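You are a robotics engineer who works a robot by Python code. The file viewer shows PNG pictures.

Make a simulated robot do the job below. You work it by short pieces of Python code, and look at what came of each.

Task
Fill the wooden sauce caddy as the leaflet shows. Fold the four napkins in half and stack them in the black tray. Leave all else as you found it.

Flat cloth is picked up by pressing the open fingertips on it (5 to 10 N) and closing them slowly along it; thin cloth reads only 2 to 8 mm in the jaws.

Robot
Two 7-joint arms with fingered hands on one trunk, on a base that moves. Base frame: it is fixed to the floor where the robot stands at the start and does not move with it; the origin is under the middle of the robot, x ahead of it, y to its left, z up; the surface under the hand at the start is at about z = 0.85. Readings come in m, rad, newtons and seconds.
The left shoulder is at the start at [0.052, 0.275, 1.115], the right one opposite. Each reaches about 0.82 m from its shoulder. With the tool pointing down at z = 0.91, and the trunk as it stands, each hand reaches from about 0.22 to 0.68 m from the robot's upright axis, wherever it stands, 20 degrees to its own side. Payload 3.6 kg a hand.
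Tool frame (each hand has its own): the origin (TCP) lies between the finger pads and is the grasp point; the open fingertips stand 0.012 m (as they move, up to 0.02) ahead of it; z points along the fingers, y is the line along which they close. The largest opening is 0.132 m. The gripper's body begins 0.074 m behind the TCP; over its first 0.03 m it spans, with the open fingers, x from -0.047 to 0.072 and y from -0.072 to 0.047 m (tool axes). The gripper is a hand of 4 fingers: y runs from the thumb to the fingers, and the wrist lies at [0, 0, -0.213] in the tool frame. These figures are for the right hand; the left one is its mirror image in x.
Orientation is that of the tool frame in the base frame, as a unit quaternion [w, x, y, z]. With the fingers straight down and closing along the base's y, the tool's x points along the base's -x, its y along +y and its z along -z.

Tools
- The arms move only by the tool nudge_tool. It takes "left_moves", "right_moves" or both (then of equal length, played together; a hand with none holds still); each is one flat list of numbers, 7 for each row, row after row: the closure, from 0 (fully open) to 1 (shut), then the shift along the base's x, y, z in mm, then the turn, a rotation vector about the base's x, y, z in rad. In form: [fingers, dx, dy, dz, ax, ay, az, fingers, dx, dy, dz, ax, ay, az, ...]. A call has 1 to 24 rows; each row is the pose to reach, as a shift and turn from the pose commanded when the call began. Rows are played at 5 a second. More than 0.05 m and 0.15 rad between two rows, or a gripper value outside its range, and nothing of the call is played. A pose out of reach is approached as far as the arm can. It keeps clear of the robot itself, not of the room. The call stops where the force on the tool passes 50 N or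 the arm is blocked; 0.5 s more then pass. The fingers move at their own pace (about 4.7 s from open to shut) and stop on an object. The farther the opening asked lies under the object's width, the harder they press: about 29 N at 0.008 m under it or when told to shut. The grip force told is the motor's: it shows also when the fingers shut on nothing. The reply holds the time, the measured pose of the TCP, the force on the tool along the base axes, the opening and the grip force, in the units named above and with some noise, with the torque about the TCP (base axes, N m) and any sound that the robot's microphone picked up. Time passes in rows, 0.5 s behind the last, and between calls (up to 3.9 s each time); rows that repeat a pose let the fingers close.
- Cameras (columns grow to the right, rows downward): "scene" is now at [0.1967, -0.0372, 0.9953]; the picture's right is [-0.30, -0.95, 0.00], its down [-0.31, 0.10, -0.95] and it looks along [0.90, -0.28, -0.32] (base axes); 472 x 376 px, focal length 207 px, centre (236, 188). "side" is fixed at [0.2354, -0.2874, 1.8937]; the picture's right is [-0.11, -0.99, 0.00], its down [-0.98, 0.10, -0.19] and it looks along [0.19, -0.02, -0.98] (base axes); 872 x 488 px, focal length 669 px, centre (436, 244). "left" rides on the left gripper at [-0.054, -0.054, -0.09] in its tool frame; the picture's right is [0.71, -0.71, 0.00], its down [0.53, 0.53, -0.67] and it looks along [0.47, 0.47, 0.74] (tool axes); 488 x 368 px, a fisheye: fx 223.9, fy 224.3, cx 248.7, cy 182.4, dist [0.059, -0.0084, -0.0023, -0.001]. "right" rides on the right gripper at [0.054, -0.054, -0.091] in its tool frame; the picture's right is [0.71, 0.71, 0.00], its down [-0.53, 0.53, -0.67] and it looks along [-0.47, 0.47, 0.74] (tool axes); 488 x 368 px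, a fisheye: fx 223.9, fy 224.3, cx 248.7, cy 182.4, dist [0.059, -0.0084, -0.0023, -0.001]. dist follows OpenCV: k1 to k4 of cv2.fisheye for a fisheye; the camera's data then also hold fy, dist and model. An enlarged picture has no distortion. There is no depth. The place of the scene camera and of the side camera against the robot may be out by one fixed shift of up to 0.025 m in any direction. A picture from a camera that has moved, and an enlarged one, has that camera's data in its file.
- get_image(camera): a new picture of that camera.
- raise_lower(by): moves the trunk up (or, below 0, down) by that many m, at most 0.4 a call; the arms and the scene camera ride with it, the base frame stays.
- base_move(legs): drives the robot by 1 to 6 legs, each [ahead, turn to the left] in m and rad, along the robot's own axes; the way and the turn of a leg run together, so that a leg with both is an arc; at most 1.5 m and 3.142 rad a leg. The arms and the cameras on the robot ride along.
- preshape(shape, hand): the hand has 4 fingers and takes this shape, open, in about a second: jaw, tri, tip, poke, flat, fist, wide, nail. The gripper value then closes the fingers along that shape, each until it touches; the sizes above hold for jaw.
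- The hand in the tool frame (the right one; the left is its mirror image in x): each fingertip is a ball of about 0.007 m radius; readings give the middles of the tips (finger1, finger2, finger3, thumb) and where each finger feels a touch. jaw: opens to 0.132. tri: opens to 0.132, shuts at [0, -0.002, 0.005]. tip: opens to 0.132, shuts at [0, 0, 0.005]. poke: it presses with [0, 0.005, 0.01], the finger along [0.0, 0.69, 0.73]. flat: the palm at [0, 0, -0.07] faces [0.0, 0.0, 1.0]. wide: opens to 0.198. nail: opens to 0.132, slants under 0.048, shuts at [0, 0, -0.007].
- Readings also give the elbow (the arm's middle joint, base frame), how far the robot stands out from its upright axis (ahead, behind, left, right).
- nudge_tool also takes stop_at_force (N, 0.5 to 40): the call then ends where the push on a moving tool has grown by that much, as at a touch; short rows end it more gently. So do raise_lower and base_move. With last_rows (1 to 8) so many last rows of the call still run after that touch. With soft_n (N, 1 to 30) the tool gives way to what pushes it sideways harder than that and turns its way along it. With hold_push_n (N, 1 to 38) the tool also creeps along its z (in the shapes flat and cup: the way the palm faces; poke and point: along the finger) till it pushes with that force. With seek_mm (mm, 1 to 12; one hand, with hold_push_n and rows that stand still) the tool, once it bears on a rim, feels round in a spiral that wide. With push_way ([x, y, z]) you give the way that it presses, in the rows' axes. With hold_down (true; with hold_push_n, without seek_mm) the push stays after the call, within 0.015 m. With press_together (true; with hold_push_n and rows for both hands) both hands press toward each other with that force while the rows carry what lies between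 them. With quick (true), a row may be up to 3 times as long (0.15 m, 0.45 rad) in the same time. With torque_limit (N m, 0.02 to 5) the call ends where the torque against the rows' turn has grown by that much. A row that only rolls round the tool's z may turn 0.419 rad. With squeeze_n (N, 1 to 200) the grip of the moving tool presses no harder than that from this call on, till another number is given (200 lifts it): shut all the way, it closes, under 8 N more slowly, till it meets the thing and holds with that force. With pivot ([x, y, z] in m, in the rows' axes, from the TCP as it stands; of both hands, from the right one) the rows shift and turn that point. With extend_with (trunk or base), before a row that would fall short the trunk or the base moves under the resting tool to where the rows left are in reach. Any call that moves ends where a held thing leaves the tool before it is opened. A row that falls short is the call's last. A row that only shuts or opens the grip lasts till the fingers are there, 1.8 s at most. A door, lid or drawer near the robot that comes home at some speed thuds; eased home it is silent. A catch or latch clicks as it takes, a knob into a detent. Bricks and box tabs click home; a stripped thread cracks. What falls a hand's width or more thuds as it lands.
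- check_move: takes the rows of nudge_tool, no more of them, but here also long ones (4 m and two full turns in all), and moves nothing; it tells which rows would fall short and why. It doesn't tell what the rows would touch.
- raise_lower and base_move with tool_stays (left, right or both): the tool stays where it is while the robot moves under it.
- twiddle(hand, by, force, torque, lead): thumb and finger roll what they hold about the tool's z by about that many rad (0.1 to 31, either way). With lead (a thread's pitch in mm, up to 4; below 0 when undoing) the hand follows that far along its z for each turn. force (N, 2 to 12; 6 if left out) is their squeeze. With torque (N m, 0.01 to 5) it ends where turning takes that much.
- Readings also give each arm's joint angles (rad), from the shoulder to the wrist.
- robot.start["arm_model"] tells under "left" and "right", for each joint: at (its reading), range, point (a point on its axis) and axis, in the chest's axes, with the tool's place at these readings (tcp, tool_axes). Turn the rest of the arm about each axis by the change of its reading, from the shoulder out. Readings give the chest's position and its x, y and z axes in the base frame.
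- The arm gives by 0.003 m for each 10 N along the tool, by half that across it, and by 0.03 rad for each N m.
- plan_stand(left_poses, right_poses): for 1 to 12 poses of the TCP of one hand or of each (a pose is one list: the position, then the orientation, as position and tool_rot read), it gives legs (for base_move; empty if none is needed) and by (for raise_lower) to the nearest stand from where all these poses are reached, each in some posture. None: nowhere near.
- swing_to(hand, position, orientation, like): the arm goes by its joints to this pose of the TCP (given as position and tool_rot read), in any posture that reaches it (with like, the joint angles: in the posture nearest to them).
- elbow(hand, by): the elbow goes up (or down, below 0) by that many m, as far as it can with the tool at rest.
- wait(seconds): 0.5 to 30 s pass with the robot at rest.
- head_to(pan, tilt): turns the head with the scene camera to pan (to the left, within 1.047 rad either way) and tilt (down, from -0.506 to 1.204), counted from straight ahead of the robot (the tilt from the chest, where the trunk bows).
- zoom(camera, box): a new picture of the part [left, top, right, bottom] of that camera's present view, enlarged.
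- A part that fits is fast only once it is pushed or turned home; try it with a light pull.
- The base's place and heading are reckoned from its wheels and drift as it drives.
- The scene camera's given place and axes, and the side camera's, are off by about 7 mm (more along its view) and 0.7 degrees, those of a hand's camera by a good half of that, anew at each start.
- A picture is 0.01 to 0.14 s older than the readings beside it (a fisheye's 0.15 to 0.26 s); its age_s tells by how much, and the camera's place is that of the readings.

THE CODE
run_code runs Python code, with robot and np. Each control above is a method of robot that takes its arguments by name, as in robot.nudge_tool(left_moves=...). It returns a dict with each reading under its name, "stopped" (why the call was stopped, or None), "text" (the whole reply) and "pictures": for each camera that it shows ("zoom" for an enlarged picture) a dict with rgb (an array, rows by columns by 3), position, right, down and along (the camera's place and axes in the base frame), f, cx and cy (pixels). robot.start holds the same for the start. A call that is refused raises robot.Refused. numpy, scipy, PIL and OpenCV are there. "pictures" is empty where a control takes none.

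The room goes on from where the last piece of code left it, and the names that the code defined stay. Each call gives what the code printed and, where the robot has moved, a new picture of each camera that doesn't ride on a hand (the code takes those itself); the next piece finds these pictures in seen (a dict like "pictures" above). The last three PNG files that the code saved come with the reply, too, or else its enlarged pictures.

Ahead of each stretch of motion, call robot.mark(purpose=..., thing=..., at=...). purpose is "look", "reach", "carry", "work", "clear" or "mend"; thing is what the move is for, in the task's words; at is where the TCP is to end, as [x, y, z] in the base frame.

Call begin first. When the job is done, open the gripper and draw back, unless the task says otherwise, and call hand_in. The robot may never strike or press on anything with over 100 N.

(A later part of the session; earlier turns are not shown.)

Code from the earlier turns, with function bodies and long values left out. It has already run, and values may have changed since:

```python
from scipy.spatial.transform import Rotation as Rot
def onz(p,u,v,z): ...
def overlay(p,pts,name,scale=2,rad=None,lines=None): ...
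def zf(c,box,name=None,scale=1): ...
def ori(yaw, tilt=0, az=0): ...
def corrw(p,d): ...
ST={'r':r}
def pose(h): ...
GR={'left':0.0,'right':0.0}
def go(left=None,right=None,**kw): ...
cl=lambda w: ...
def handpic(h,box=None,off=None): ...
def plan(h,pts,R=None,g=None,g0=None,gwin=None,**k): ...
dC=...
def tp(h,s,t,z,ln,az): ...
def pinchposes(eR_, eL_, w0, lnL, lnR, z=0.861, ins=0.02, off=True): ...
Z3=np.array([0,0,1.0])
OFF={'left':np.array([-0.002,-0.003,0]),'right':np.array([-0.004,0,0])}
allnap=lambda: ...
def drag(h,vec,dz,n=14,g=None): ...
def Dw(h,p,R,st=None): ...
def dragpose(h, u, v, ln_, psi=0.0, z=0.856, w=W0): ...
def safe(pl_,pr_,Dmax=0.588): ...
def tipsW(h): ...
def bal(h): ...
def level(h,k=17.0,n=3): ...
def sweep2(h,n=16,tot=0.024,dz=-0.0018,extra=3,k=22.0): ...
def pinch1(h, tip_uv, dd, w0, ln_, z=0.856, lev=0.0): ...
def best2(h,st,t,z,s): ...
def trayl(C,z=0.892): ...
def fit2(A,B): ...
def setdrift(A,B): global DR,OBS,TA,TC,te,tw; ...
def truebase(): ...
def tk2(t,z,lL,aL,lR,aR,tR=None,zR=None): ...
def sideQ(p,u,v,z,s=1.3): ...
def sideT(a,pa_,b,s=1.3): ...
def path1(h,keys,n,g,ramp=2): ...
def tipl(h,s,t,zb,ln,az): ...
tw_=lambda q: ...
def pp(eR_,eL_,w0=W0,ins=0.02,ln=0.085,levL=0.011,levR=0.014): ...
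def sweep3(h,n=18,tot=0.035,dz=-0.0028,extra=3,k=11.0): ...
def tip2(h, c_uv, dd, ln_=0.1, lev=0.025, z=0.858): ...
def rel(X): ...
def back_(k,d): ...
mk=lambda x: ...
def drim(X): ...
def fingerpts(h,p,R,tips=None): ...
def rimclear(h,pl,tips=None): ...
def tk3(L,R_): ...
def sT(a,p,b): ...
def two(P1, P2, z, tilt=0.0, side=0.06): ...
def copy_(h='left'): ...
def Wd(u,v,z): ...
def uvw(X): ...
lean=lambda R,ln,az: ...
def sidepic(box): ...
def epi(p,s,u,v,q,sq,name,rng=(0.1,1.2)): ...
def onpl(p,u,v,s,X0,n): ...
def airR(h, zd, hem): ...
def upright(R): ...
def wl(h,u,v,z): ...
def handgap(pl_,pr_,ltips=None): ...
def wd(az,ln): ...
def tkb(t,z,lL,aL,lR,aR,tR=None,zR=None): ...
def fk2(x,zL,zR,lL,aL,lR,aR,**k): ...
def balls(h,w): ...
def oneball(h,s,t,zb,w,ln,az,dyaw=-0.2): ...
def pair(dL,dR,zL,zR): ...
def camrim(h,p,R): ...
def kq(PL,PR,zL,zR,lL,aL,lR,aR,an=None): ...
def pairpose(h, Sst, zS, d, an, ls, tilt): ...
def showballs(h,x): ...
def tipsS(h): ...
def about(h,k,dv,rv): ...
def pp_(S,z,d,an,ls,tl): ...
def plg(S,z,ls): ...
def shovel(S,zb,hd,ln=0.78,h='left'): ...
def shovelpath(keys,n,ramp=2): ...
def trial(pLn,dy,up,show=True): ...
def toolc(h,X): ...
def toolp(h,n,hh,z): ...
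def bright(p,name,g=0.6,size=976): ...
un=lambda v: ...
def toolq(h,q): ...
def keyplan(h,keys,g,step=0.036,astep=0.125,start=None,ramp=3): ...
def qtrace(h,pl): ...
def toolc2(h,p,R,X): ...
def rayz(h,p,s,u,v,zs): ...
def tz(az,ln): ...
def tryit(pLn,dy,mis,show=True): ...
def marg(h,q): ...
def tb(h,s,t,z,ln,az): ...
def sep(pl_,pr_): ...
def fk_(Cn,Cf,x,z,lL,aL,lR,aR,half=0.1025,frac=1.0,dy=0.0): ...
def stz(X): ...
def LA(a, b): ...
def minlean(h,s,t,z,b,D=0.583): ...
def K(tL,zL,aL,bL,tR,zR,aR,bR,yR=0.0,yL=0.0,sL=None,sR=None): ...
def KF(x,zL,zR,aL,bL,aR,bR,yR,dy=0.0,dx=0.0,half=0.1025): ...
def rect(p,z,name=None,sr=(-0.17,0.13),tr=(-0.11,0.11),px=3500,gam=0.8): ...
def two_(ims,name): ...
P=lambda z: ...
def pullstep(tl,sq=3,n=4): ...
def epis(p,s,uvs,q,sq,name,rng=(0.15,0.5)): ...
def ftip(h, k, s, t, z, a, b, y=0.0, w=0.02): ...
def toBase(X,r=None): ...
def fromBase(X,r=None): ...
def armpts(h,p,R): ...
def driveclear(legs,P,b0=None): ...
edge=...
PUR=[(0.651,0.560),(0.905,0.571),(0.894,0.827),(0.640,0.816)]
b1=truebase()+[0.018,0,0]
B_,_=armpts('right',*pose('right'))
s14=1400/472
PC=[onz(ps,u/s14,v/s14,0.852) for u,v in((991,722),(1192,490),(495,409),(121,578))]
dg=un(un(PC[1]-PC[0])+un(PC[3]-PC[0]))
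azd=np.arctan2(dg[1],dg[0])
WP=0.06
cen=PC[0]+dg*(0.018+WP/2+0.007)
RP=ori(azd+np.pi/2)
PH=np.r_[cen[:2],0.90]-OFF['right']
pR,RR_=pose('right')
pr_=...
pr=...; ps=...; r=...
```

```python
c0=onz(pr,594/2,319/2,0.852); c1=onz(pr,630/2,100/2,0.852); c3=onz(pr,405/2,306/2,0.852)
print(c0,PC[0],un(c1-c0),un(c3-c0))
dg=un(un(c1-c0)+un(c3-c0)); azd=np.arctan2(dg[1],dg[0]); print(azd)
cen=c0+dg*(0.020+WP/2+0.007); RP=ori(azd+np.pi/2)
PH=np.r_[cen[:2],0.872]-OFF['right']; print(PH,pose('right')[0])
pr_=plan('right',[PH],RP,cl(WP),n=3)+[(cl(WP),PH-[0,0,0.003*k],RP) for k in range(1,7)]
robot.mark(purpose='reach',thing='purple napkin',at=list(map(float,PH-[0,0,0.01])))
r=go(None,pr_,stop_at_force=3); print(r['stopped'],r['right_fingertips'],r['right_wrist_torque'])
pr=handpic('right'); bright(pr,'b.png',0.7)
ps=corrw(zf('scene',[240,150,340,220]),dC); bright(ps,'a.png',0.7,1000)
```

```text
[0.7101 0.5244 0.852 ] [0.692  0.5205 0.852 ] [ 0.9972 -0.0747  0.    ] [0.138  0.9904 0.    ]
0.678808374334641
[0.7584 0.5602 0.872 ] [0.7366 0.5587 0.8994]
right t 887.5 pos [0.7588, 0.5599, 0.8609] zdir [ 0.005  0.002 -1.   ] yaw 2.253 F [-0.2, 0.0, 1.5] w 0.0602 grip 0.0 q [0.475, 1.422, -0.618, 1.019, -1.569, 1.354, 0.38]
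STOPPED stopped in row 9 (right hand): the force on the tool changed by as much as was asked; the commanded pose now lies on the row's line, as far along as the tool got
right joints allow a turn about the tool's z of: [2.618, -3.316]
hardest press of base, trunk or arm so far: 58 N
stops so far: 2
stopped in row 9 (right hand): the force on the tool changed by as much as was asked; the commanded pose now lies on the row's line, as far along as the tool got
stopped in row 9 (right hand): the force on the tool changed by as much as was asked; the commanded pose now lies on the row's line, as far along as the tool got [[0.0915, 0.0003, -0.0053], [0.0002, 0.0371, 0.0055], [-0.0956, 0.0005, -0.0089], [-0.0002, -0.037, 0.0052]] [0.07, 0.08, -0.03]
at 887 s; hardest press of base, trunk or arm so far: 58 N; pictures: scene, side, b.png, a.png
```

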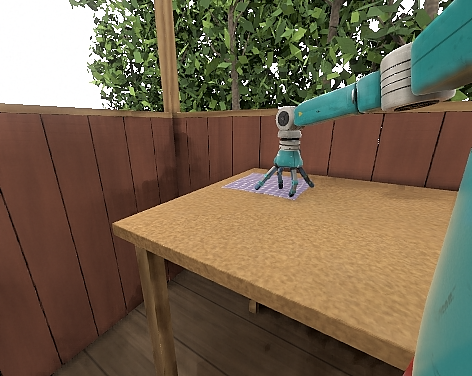

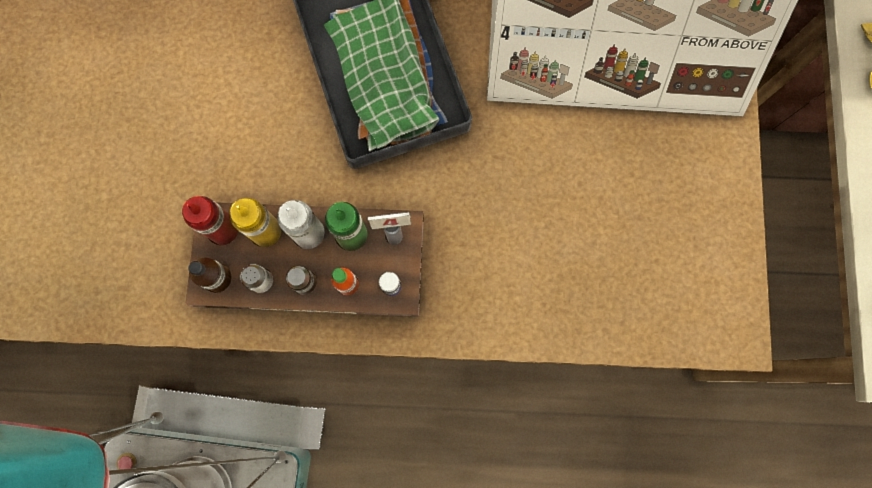

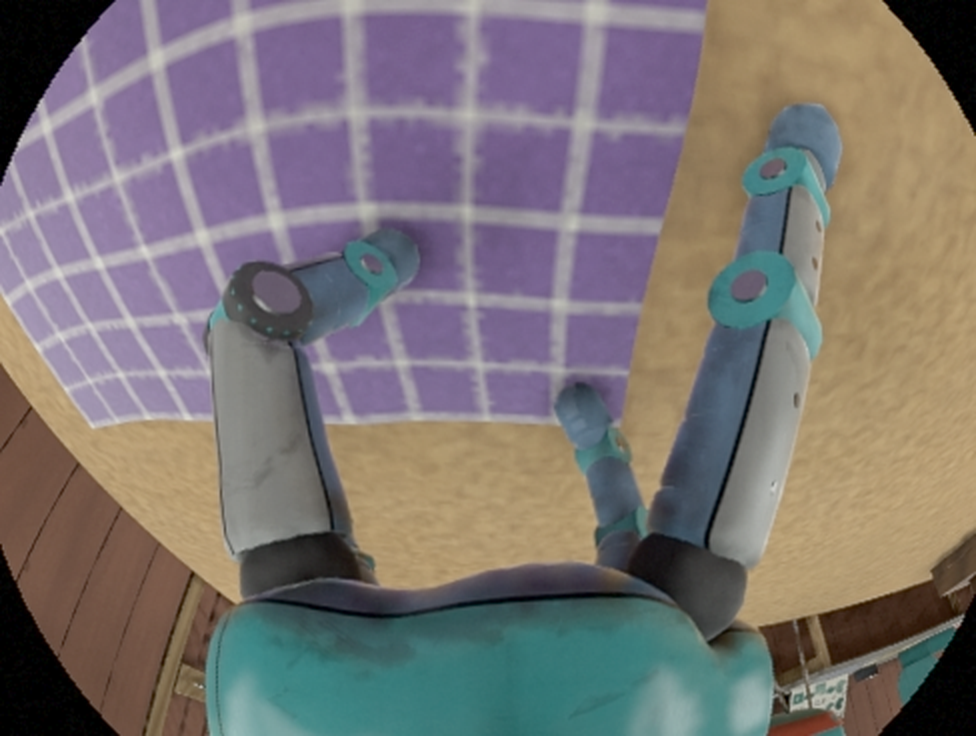

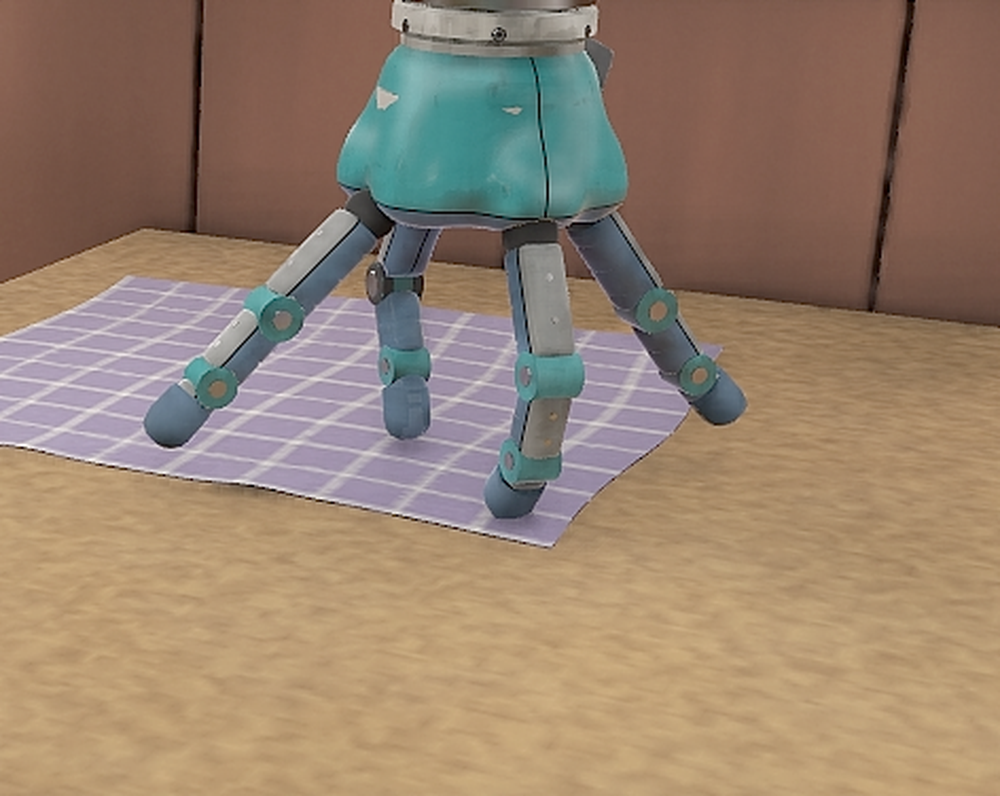

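```python
print(ST['r']['text'][ST['r']['text'].find('right_fingertips'):][:400])
robot.mark(purpose='work',thing='purple napkin',at=list(map(float,pose('right')[0])))
r=robot.nudge_tool(right_moves=[cl(WP),0,0,0,0,0,0]*4,hold_push_n=8); ST['r']=r
print(r['text'][r['text'].find('right_position'):][:1200])
```

```text
right_fingertips: [[0.0915, 0.0003, -0.0053], [0.0002, 0.0371, 0.0055], [-0.0956, 0.0005, -0.0089], [-0.0002, -0.037, 0.0052]]
right_joint angles: [0.475, 1.422, -0.618, 1.019, -1.569, 1.354, 0.38]
right_elbow: [0.5951, 0.3271, 1.1361]
right joints allow a turn about the tool's z of: [2.618, -3.316]
trunk travel left (down, up): [-0.449, 0.227]
robot x, y, heading: [0.0038, 0.3006, 1.406]
stands o
right_position: [0.7587, 0.5599, 0.86]
right_tool_rot: [0.001, 0.903, -0.431, 0.001]
right_force: [-0.9, -0.8, 6.5]
right_mean force: [-0.6, -0.4, 4.74]
right_wrist_torque: [-0.09, 0.24, -0.02]
right_gripper_width: 0.0611
right_grasp_force: 0.0
right_shape: tip
right_fingertips: [[0.0915, 0.0003, -0.0053], [0.0002, 0.0371, 0.0055], [-0.0956, 0.0005, -0.0089], [-0.0002, -0.037, 0.0052]]
right_joint angles: [0.485, 1.412, -0.621, 1.0, -1.573, 1.363, 0.374]
right_elbow: [0.5939, 0.3298, 1.134]
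right joints allow a turn about the tool's z of: [2.618, -3.316]
trunk travel left (down, up): [-0.449, 0.227]
robot x, y, heading: [0.0038, 0.3006, 1.406]
stands out: [0.49, 0.26, 0.53, 0.81]
chest position: [0.0029, 0.3052, 1.1715]
chest axes: [[0.1629, 0.9864, -0.0216], [-0.9866, 0.1629, -0.0006], [0.003, 0.0214, 0.9998]]
head pan, tilt: [-0.948, 0.3]
hardest press of base, trunk or arm so far: 58 N
stops so far: 2
at 888 s; hardest press of base, trunk or arm so far: 58 N; pictures: scene, side
```

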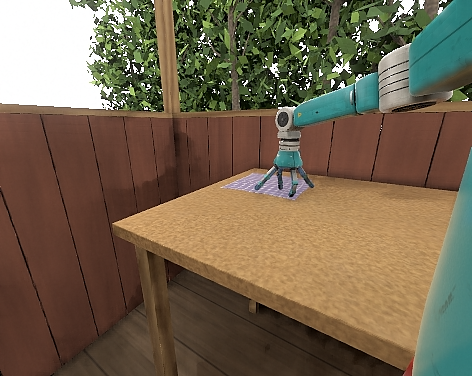

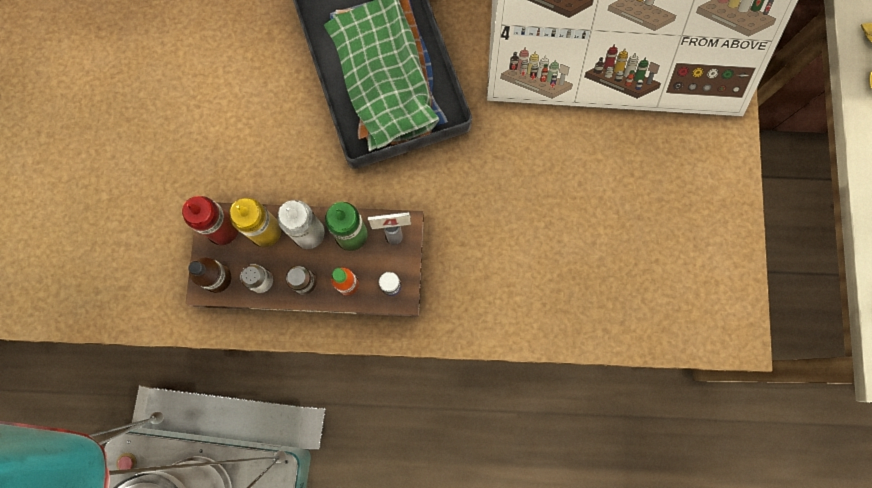

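```python
axl=np.cross(Z3,dg)
rv=axl*0.016
r=robot.nudge_tool(right_moves=[cl(WP),0,0,0,*map(float,rv/2)]+[cl(WP),0,0,0,*map(float,rv)]*3,hold_push_n=8); ST['r']=r
print(r['right_position'],r['right_force'],r['right_wrist_torque'],r['right_fingertips'])
tq=np.array(r['right_wrist_torque'])-[0.10,0.04,0]; print('load along diagonal',np.array([-tq[1],tq[0]])@dg[:2]/r['right_force'][2])
```

```text
[0.7589, 0.56, 0.8602] [0.0, -1.1, 8.1] [-0.05, 0.17, 0.0] [[0.0915, 0.0003, -0.0053], [0.0002, 0.0371, 0.0055], [-0.0956, 0.0005, -0.0089], [0.0002, -0.0353, 0.0039]]
load along diagonal -0.024118727054699928
at 890 s; hardest press of base, trunk or arm so far: 58 N; pictures: scene, side
```

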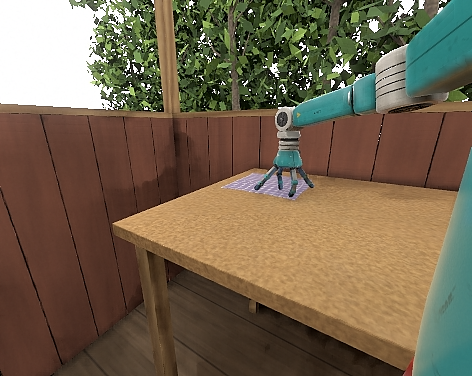

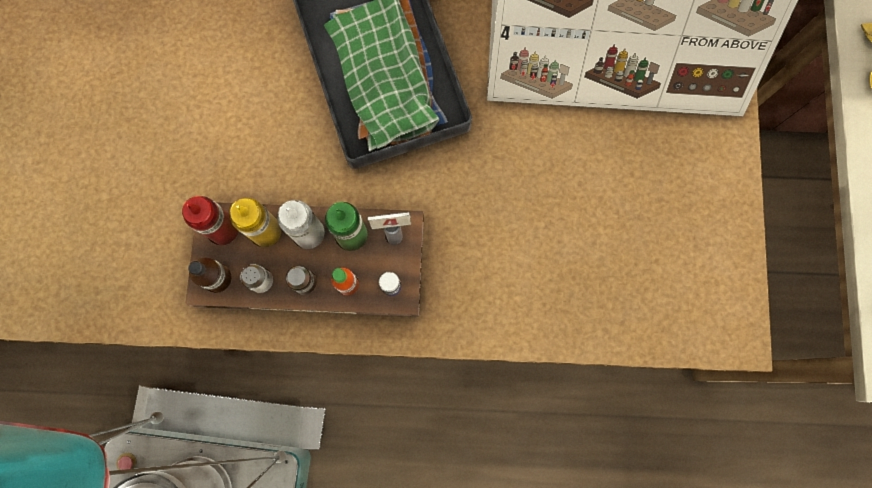

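```python
rv=axl*0.009
mv=[cl(WP),0,0,0,*map(float,rv)]
for f in np.linspace(cl(WP),1,14)[1:]: mv+=[float(f),0,0,0,*map(float,rv)]
mv+=[1.0,0,0,0,*map(float,rv)]*3
r=robot.nudge_tool(right_moves=mv,hold_push_n=8,squeeze_n=25); ST['r']=r; GR['right']=1.0
print(r['stopped'],r['right_position'],r['right_force'],r['right_gripper_width'],r['right_grasp_force'],r['right_fingertips'])
pr=handpic('right'); bright(pr,'b.png',0.7)
ps=corrw(zf('scene',[240,150,340,220]),dC); bright(ps,'a.png',0.7,1000)
```

```text
stopped in row 10 (right hand): the held thing left the tool; the commanded pose is now the measured one [0.7591, 0.5604, 0.8547] [0.9, 0.6, 2.4] 0.0118 22.6 [[0.091, -0.0003, -0.0054], [-0.0002, 0.0003, -0.0028], [-0.0912, -0.0001, -0.0051], [-0.0008, -0.0068, 0.0003]]
at 893 s; hardest press of base, trunk or arm so far: 58 N; pictures: scene, side, b.png, a.png
```

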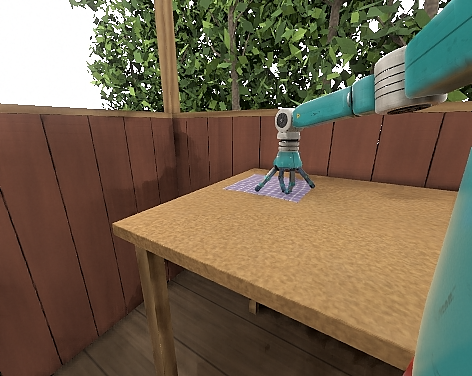

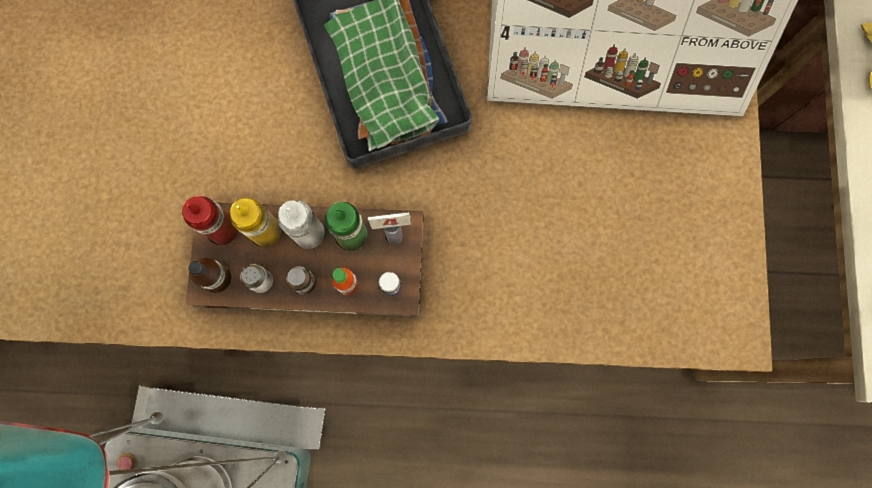

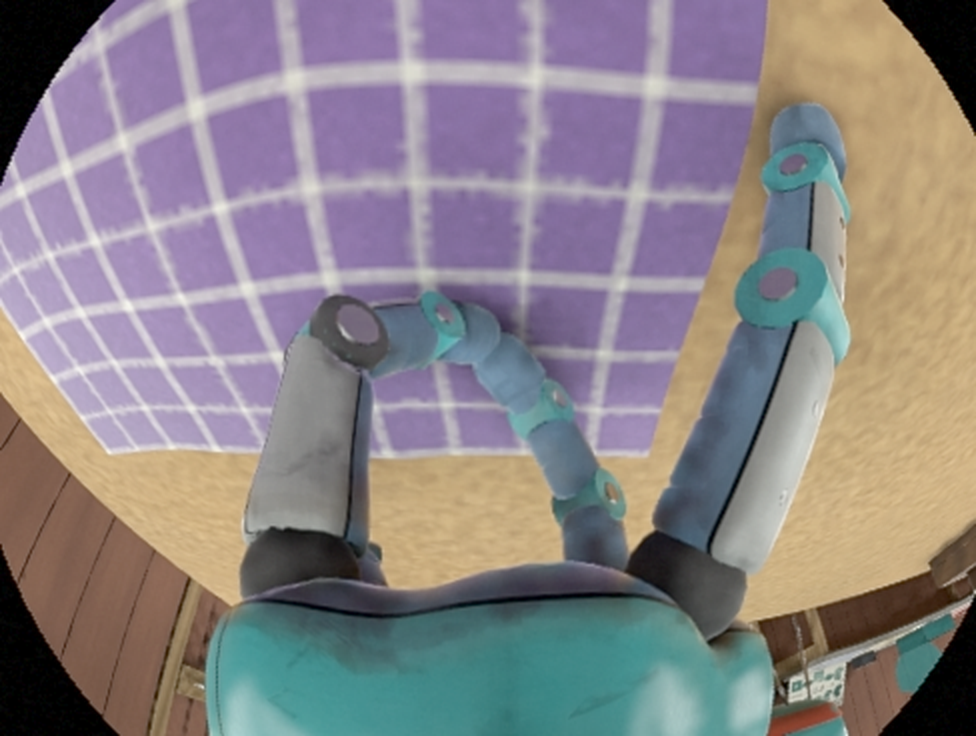

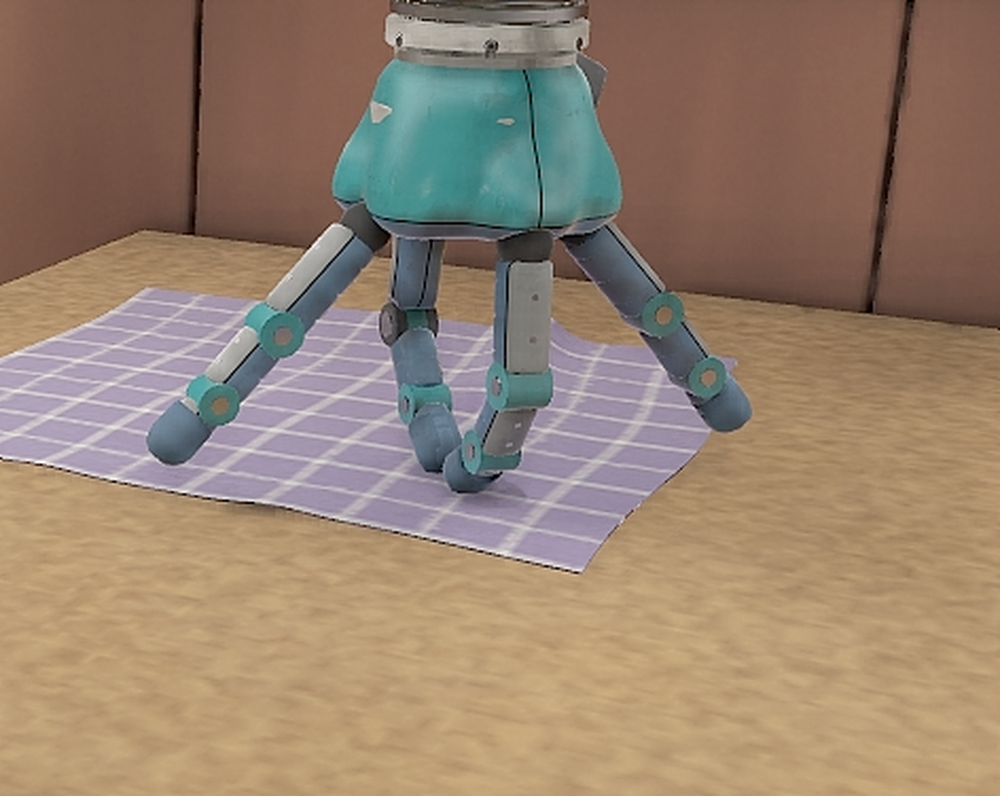

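```python
c0n=onz(pr,648/2,456/2,0.851); c1=onz(pr,725/2,220/2,0.851); c3=onz(pr,380/2,457/2,0.851); print(c0n,c0n-c0)
dg=un(un(c1-c0n)+un(c3-c0n)); azd=np.arctan2(dg[1],dg[0]); axl=np.cross(Z3,dg); print(azd)
WP=0.066
RP=Rot.from_rotvec(-axl*0.06)*ori(azd+np.pi/2)
def nearat(d,z,R,w=WP): return np.r_[(c0n+dg*d)[:2],z]-R.apply([0,w/2+0.007,0.0055])-OFF['right']
pR,RR_=pose('right'); P1=nearat(0.018,0.862,RP); print(pR,P1)
up=pR+[0,0,0.014]
pr_=[(cl(WP),pR+[0,0,0.007],RR_),(cl(WP),up,RR_)]+plan('right',[P1+[0,0,0.004]],RP,cl(WP),n=8,start=(up,RR_))+[(cl(WP),P1-[0,0,0.002*k],RP) for k in range(0,7)]
robot.mark(purpose='mend',thing='purple napkin',at=list(map(float,P1-[0,0,0.007])))
r=go(None,pr_[:10]); print(r['right_fingertips'])
r=go(None,pr_[10:],stop_at_force=2.5); print(r['right_fingertips'],r['right_wrist_torque'])
pr=handpic('right'); bright(pr,'b.png',0.7)
ps=corrw(zf('scene',[240,150,340,220]),dC); bright(ps,'a.png',0.7,1000)
```

```text
[0.6968 0.5118 0.851 ] [-0.0132 -0.0126 -0.001 ]
0.6742850795399467
[0.7591 0.5604 0.8547] [0.7458 0.5477 0.8699]
right t 895.4 pos [0.7457, 0.5482, 0.8733] zdir [ 0.053  0.037 -0.998] yaw 2.243 F [0.3, -0.1, 0.0] w 0.0662 grip 0.1 q [0.332, 1.546, -0.579, 1.241, -1.522, 1.244, 0.51]
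right joints allow a turn about the tool's z of: [2.443, -3.491]
hardest press of base, trunk or arm so far: 58 N
stops so far: 2
[[0.0967, -0.0006, -0.0097], [-0.0002, 0.041, 0.0047], [-0.0941, -0.0007, -0.0065], [-0.0001, -0.0398, 0.0058]]
right t 897.3 pos [0.7458, 0.547, 0.8631] zdir [ 0.04   0.041 -0.998] yaw 2.25 F [-0.6, 0.0, 2.3] w 0.0654 grip 0.0 q [0.33, 1.524, -0.583, 1.215, -1.518, 1.236, 0.482]
STOPPED stopped in row 7 (right hand): the force on the tool changed by as much as was asked; the commanded pose now lies on the row's line, as far along as the tool got
right joints allow a turn about the tool's z of: [2.443, -3.491]
hardest press of base, trunk or arm so far: 58 N
stops so far: 2
stopped in row 7 (right hand): the force on the tool changed by as much as was asked; the commanded pose now lies on the row's line, as far along as the tool got
[[0.0967, -0.0006, -0.0097], [-0.0002, 0.041, 0.0047], [-0.0941, -0.0007, -0.0065], [-0.0001, -0.0398, 0.0058]] [0.01, 0.1, -0.04]
at 897 s; hardest press of base, trunk or arm so far: 58 N; pictures: scene, side, b.png, a.png
```

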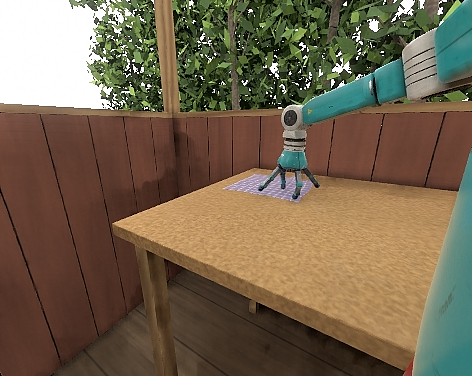

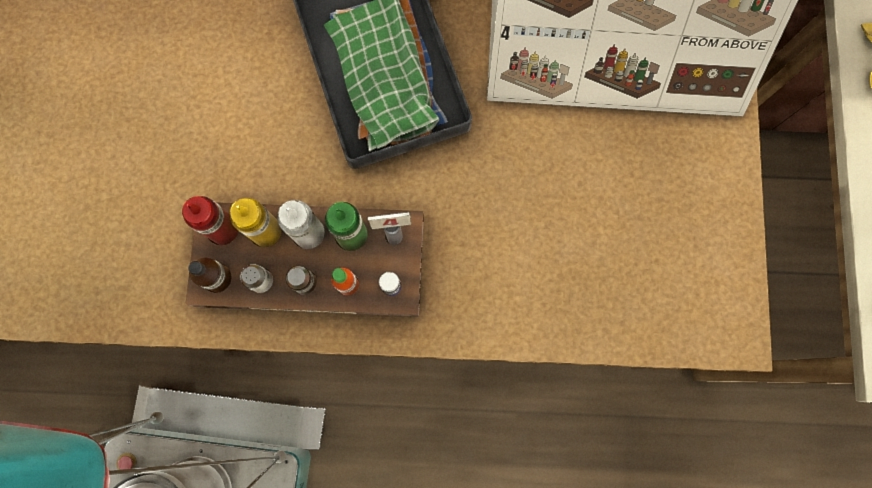

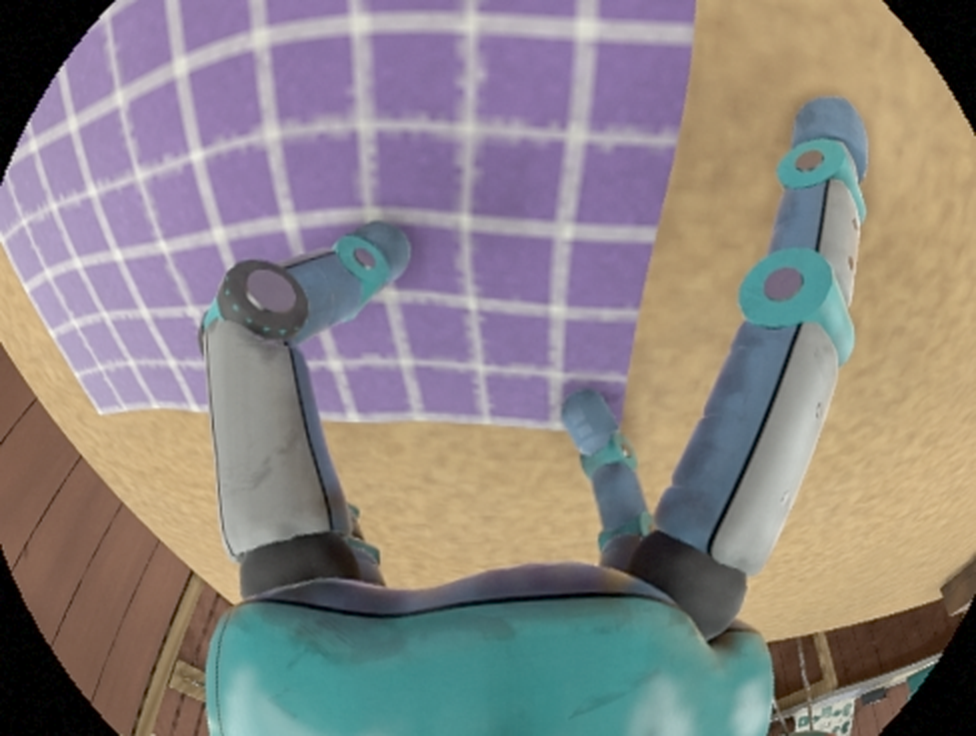

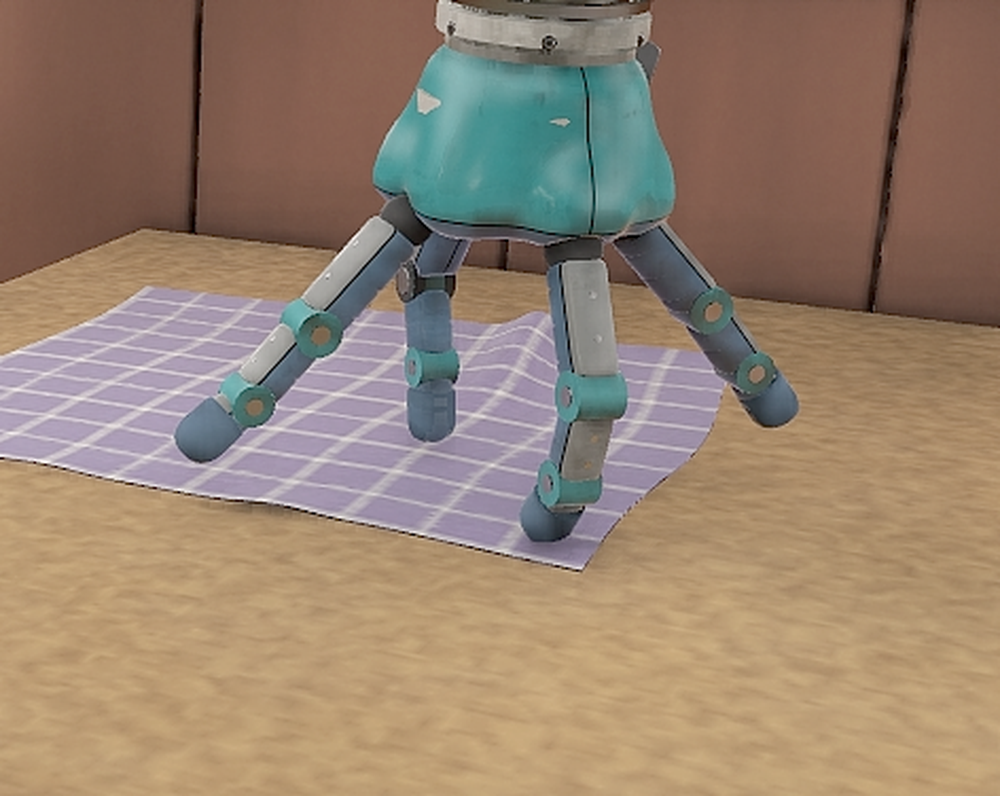

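```python
mv=[]
for k in range(1,8): mv+=[cl(WP),*map(float,dg*25*k/7),0,0,0]
robot.mark(purpose='work',thing='purple napkin',at=list(map(float,pose('right')[0]+dg*0.025)))
r=robot.nudge_tool(right_moves=mv,hold_push_n=4); ST['r']=r
print(r['stopped'],r['right_position'],r['right_force'],r['right_fingertips'])
pr=handpic('right'); bright(pr,'b.png',0.7)
ps=corrw(zf('scene',[240,150,340,220]),dC); bright(ps,'a.png',0.7,1000)
```

```text
None [0.7647, 0.5626, 0.8622] [-1.5, -1.2, 2.9] [[0.0967, -0.0006, -0.0097], [0.0002, 0.0396, 0.0052], [-0.0941, -0.0007, -0.0065], [-0.0001, -0.0398, 0.0058]]
at 899 s; hardest press of base, trunk or arm so far: 58 N; pictures: scene, side, b.png, a.png
```

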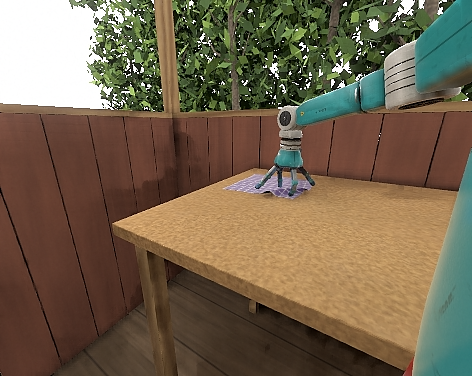

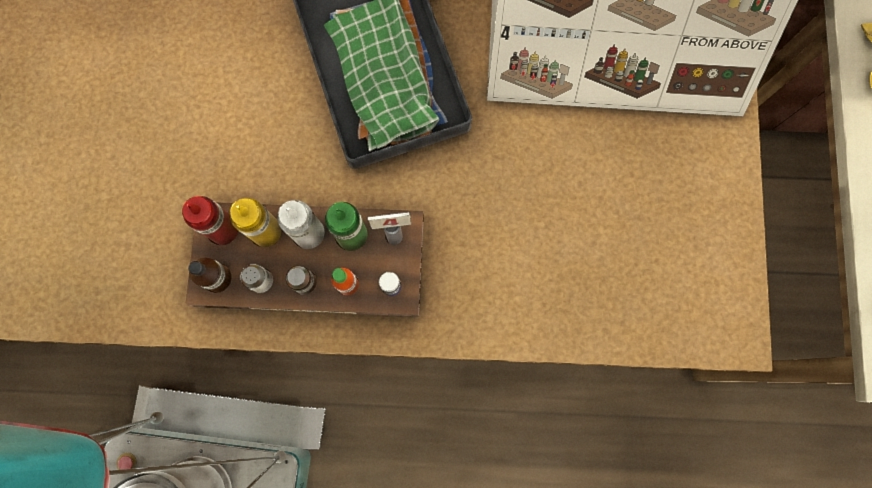

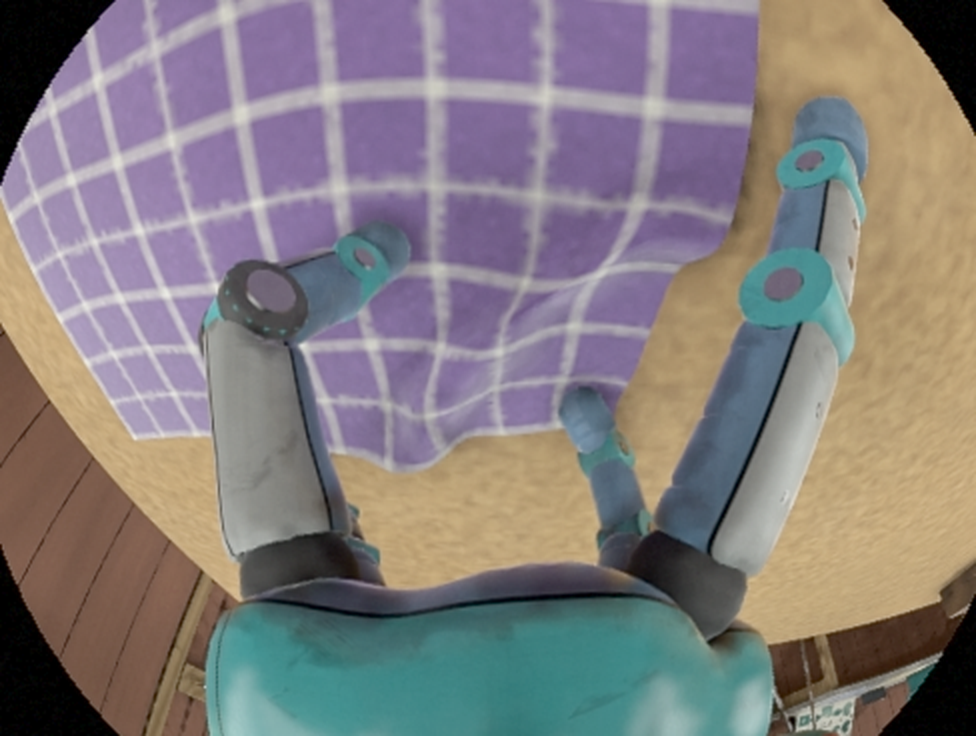

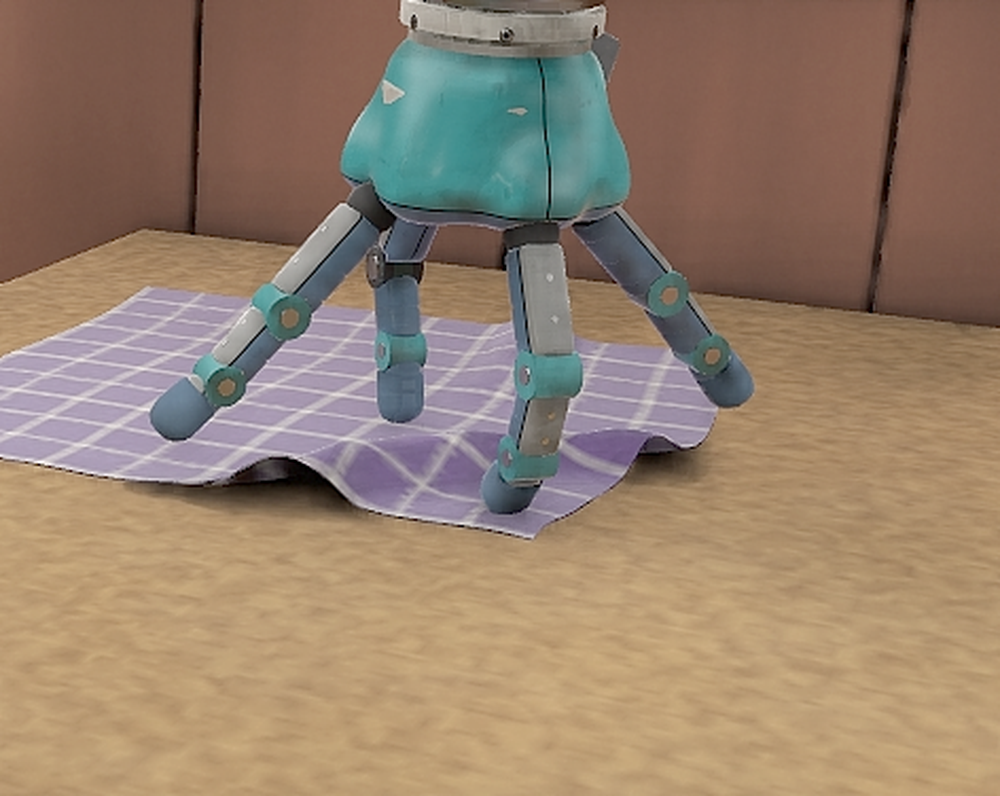

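```python
mv=[]
for f in(0.5,1.0): mv+=[cl(WP),0,0,0,*map(float,axl*0.045*f)]
for f in np.linspace(cl(WP),1,14)[1:]: mv+=[float(f),0,0,0,*map(float,axl*0.045)]
mv+=[1.0,0,0,0,*map(float,axl*0.045)]*3
r=robot.nudge_tool(right_moves=mv,hold_push_n=4,squeeze_n=25); ST['r']=r; GR['right']=1.0
print(r['stopped'],r['right_position'],r['right_force'],r['right_gripper_width'],r['right_grasp_force'],r['right_fingertips'])
pr=handpic('right'); bright(pr,'b.png',0.7)
ps=corrw(zf('scene',[240,150,340,220]),dC); bright(ps,'a.png',0.7,1000)
```

```text
None [0.7662, 0.5635, 0.8575] [1.3, -0.3, 4.1] 0.0088 24.9 [[0.0797, -0.0005, 0.0023], [0.0009, 0.0076, 0.0034], [-0.0761, 0.0001, 0.0044], [-0.0007, -0.0066, 0.0024]]
at 905 s; hardest press of base, trunk or arm so far: 58 N; pictures: scene, side, b.png, a.png
```

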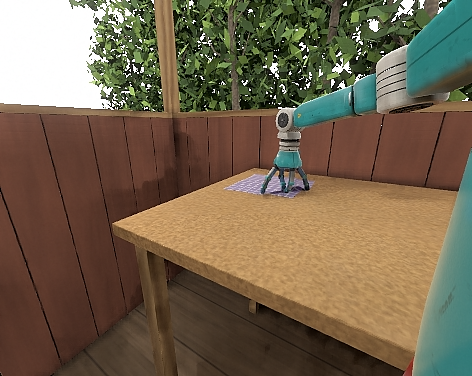

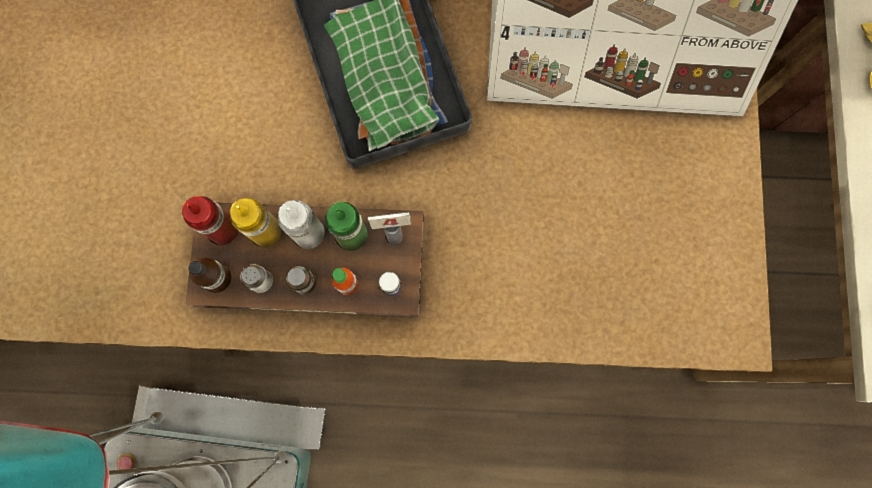

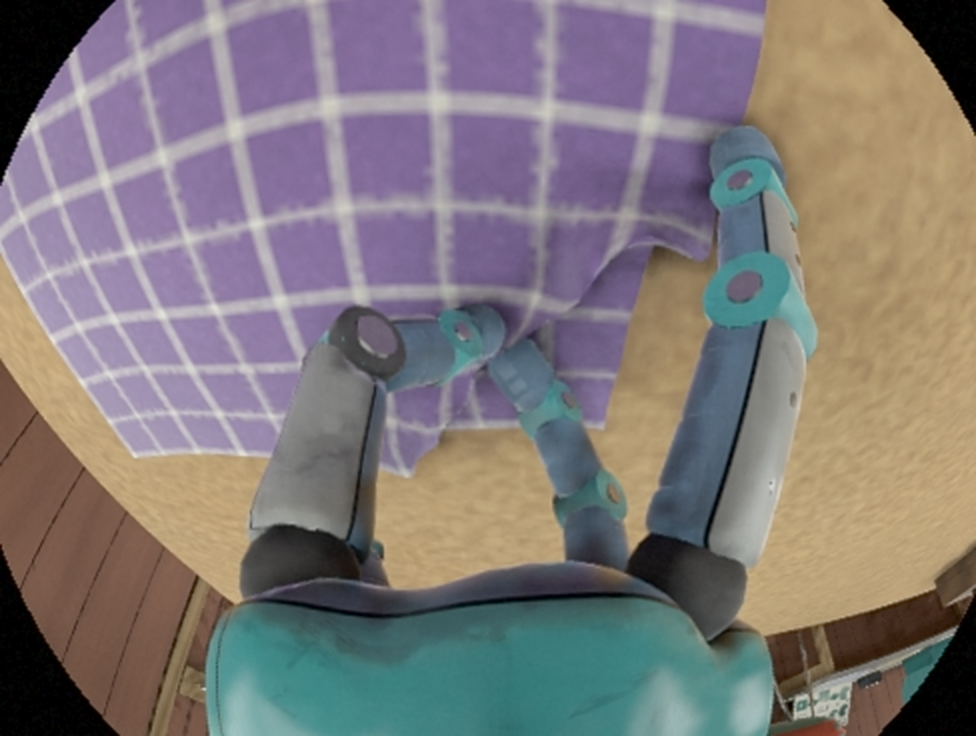

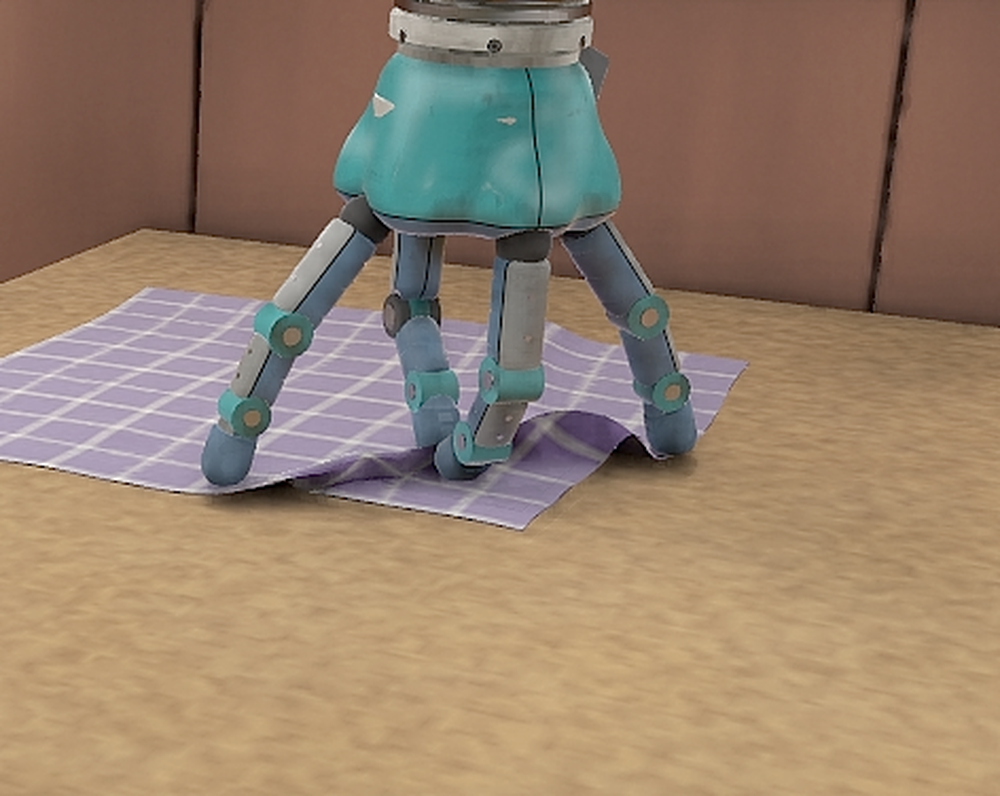

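```python
pR,RR_=pose('right')
robot.mark(purpose='carry',thing='purple napkin',at=list(map(float,pR+[0,0,0.06])))
r=go(None,plan('right',[pR+[0,0,0.06]+dg*0.01],RR_,1.0,n=6)); print(r['right_fingertips'])
pr=handpic('right'); bright(pr,'b.png',0.7)
ps=corrw(zf('scene',[225,135,345,220]),dC); bright(ps,'a.png',0.7,1000)
```

```text
right t 907.2 pos [0.7726, 0.5686, 0.9143] zdir [ 0.012  0.012 -1.   ] yaw 2.25 F [0.3, -0.4, -0.1] w 0.0086 grip 24.9 q [0.583, 1.463, -0.621, 0.965, -1.566, 1.456, 0.344]
right joints allow a turn about the tool's z of: [2.618, -3.316]
hardest press of base, trunk or arm so far: 58 N
stops so far: 2
[[0.0752, 0.0005, 0.004], [0.0009, 0.0076, 0.0034], [-0.0741, 0.0006, 0.0038], [-0.0007, -0.0066, 0.0024]]
at 907 s; hardest press of base, trunk or arm so far: 58 N; pictures: scene, side, b.png, a.png
```

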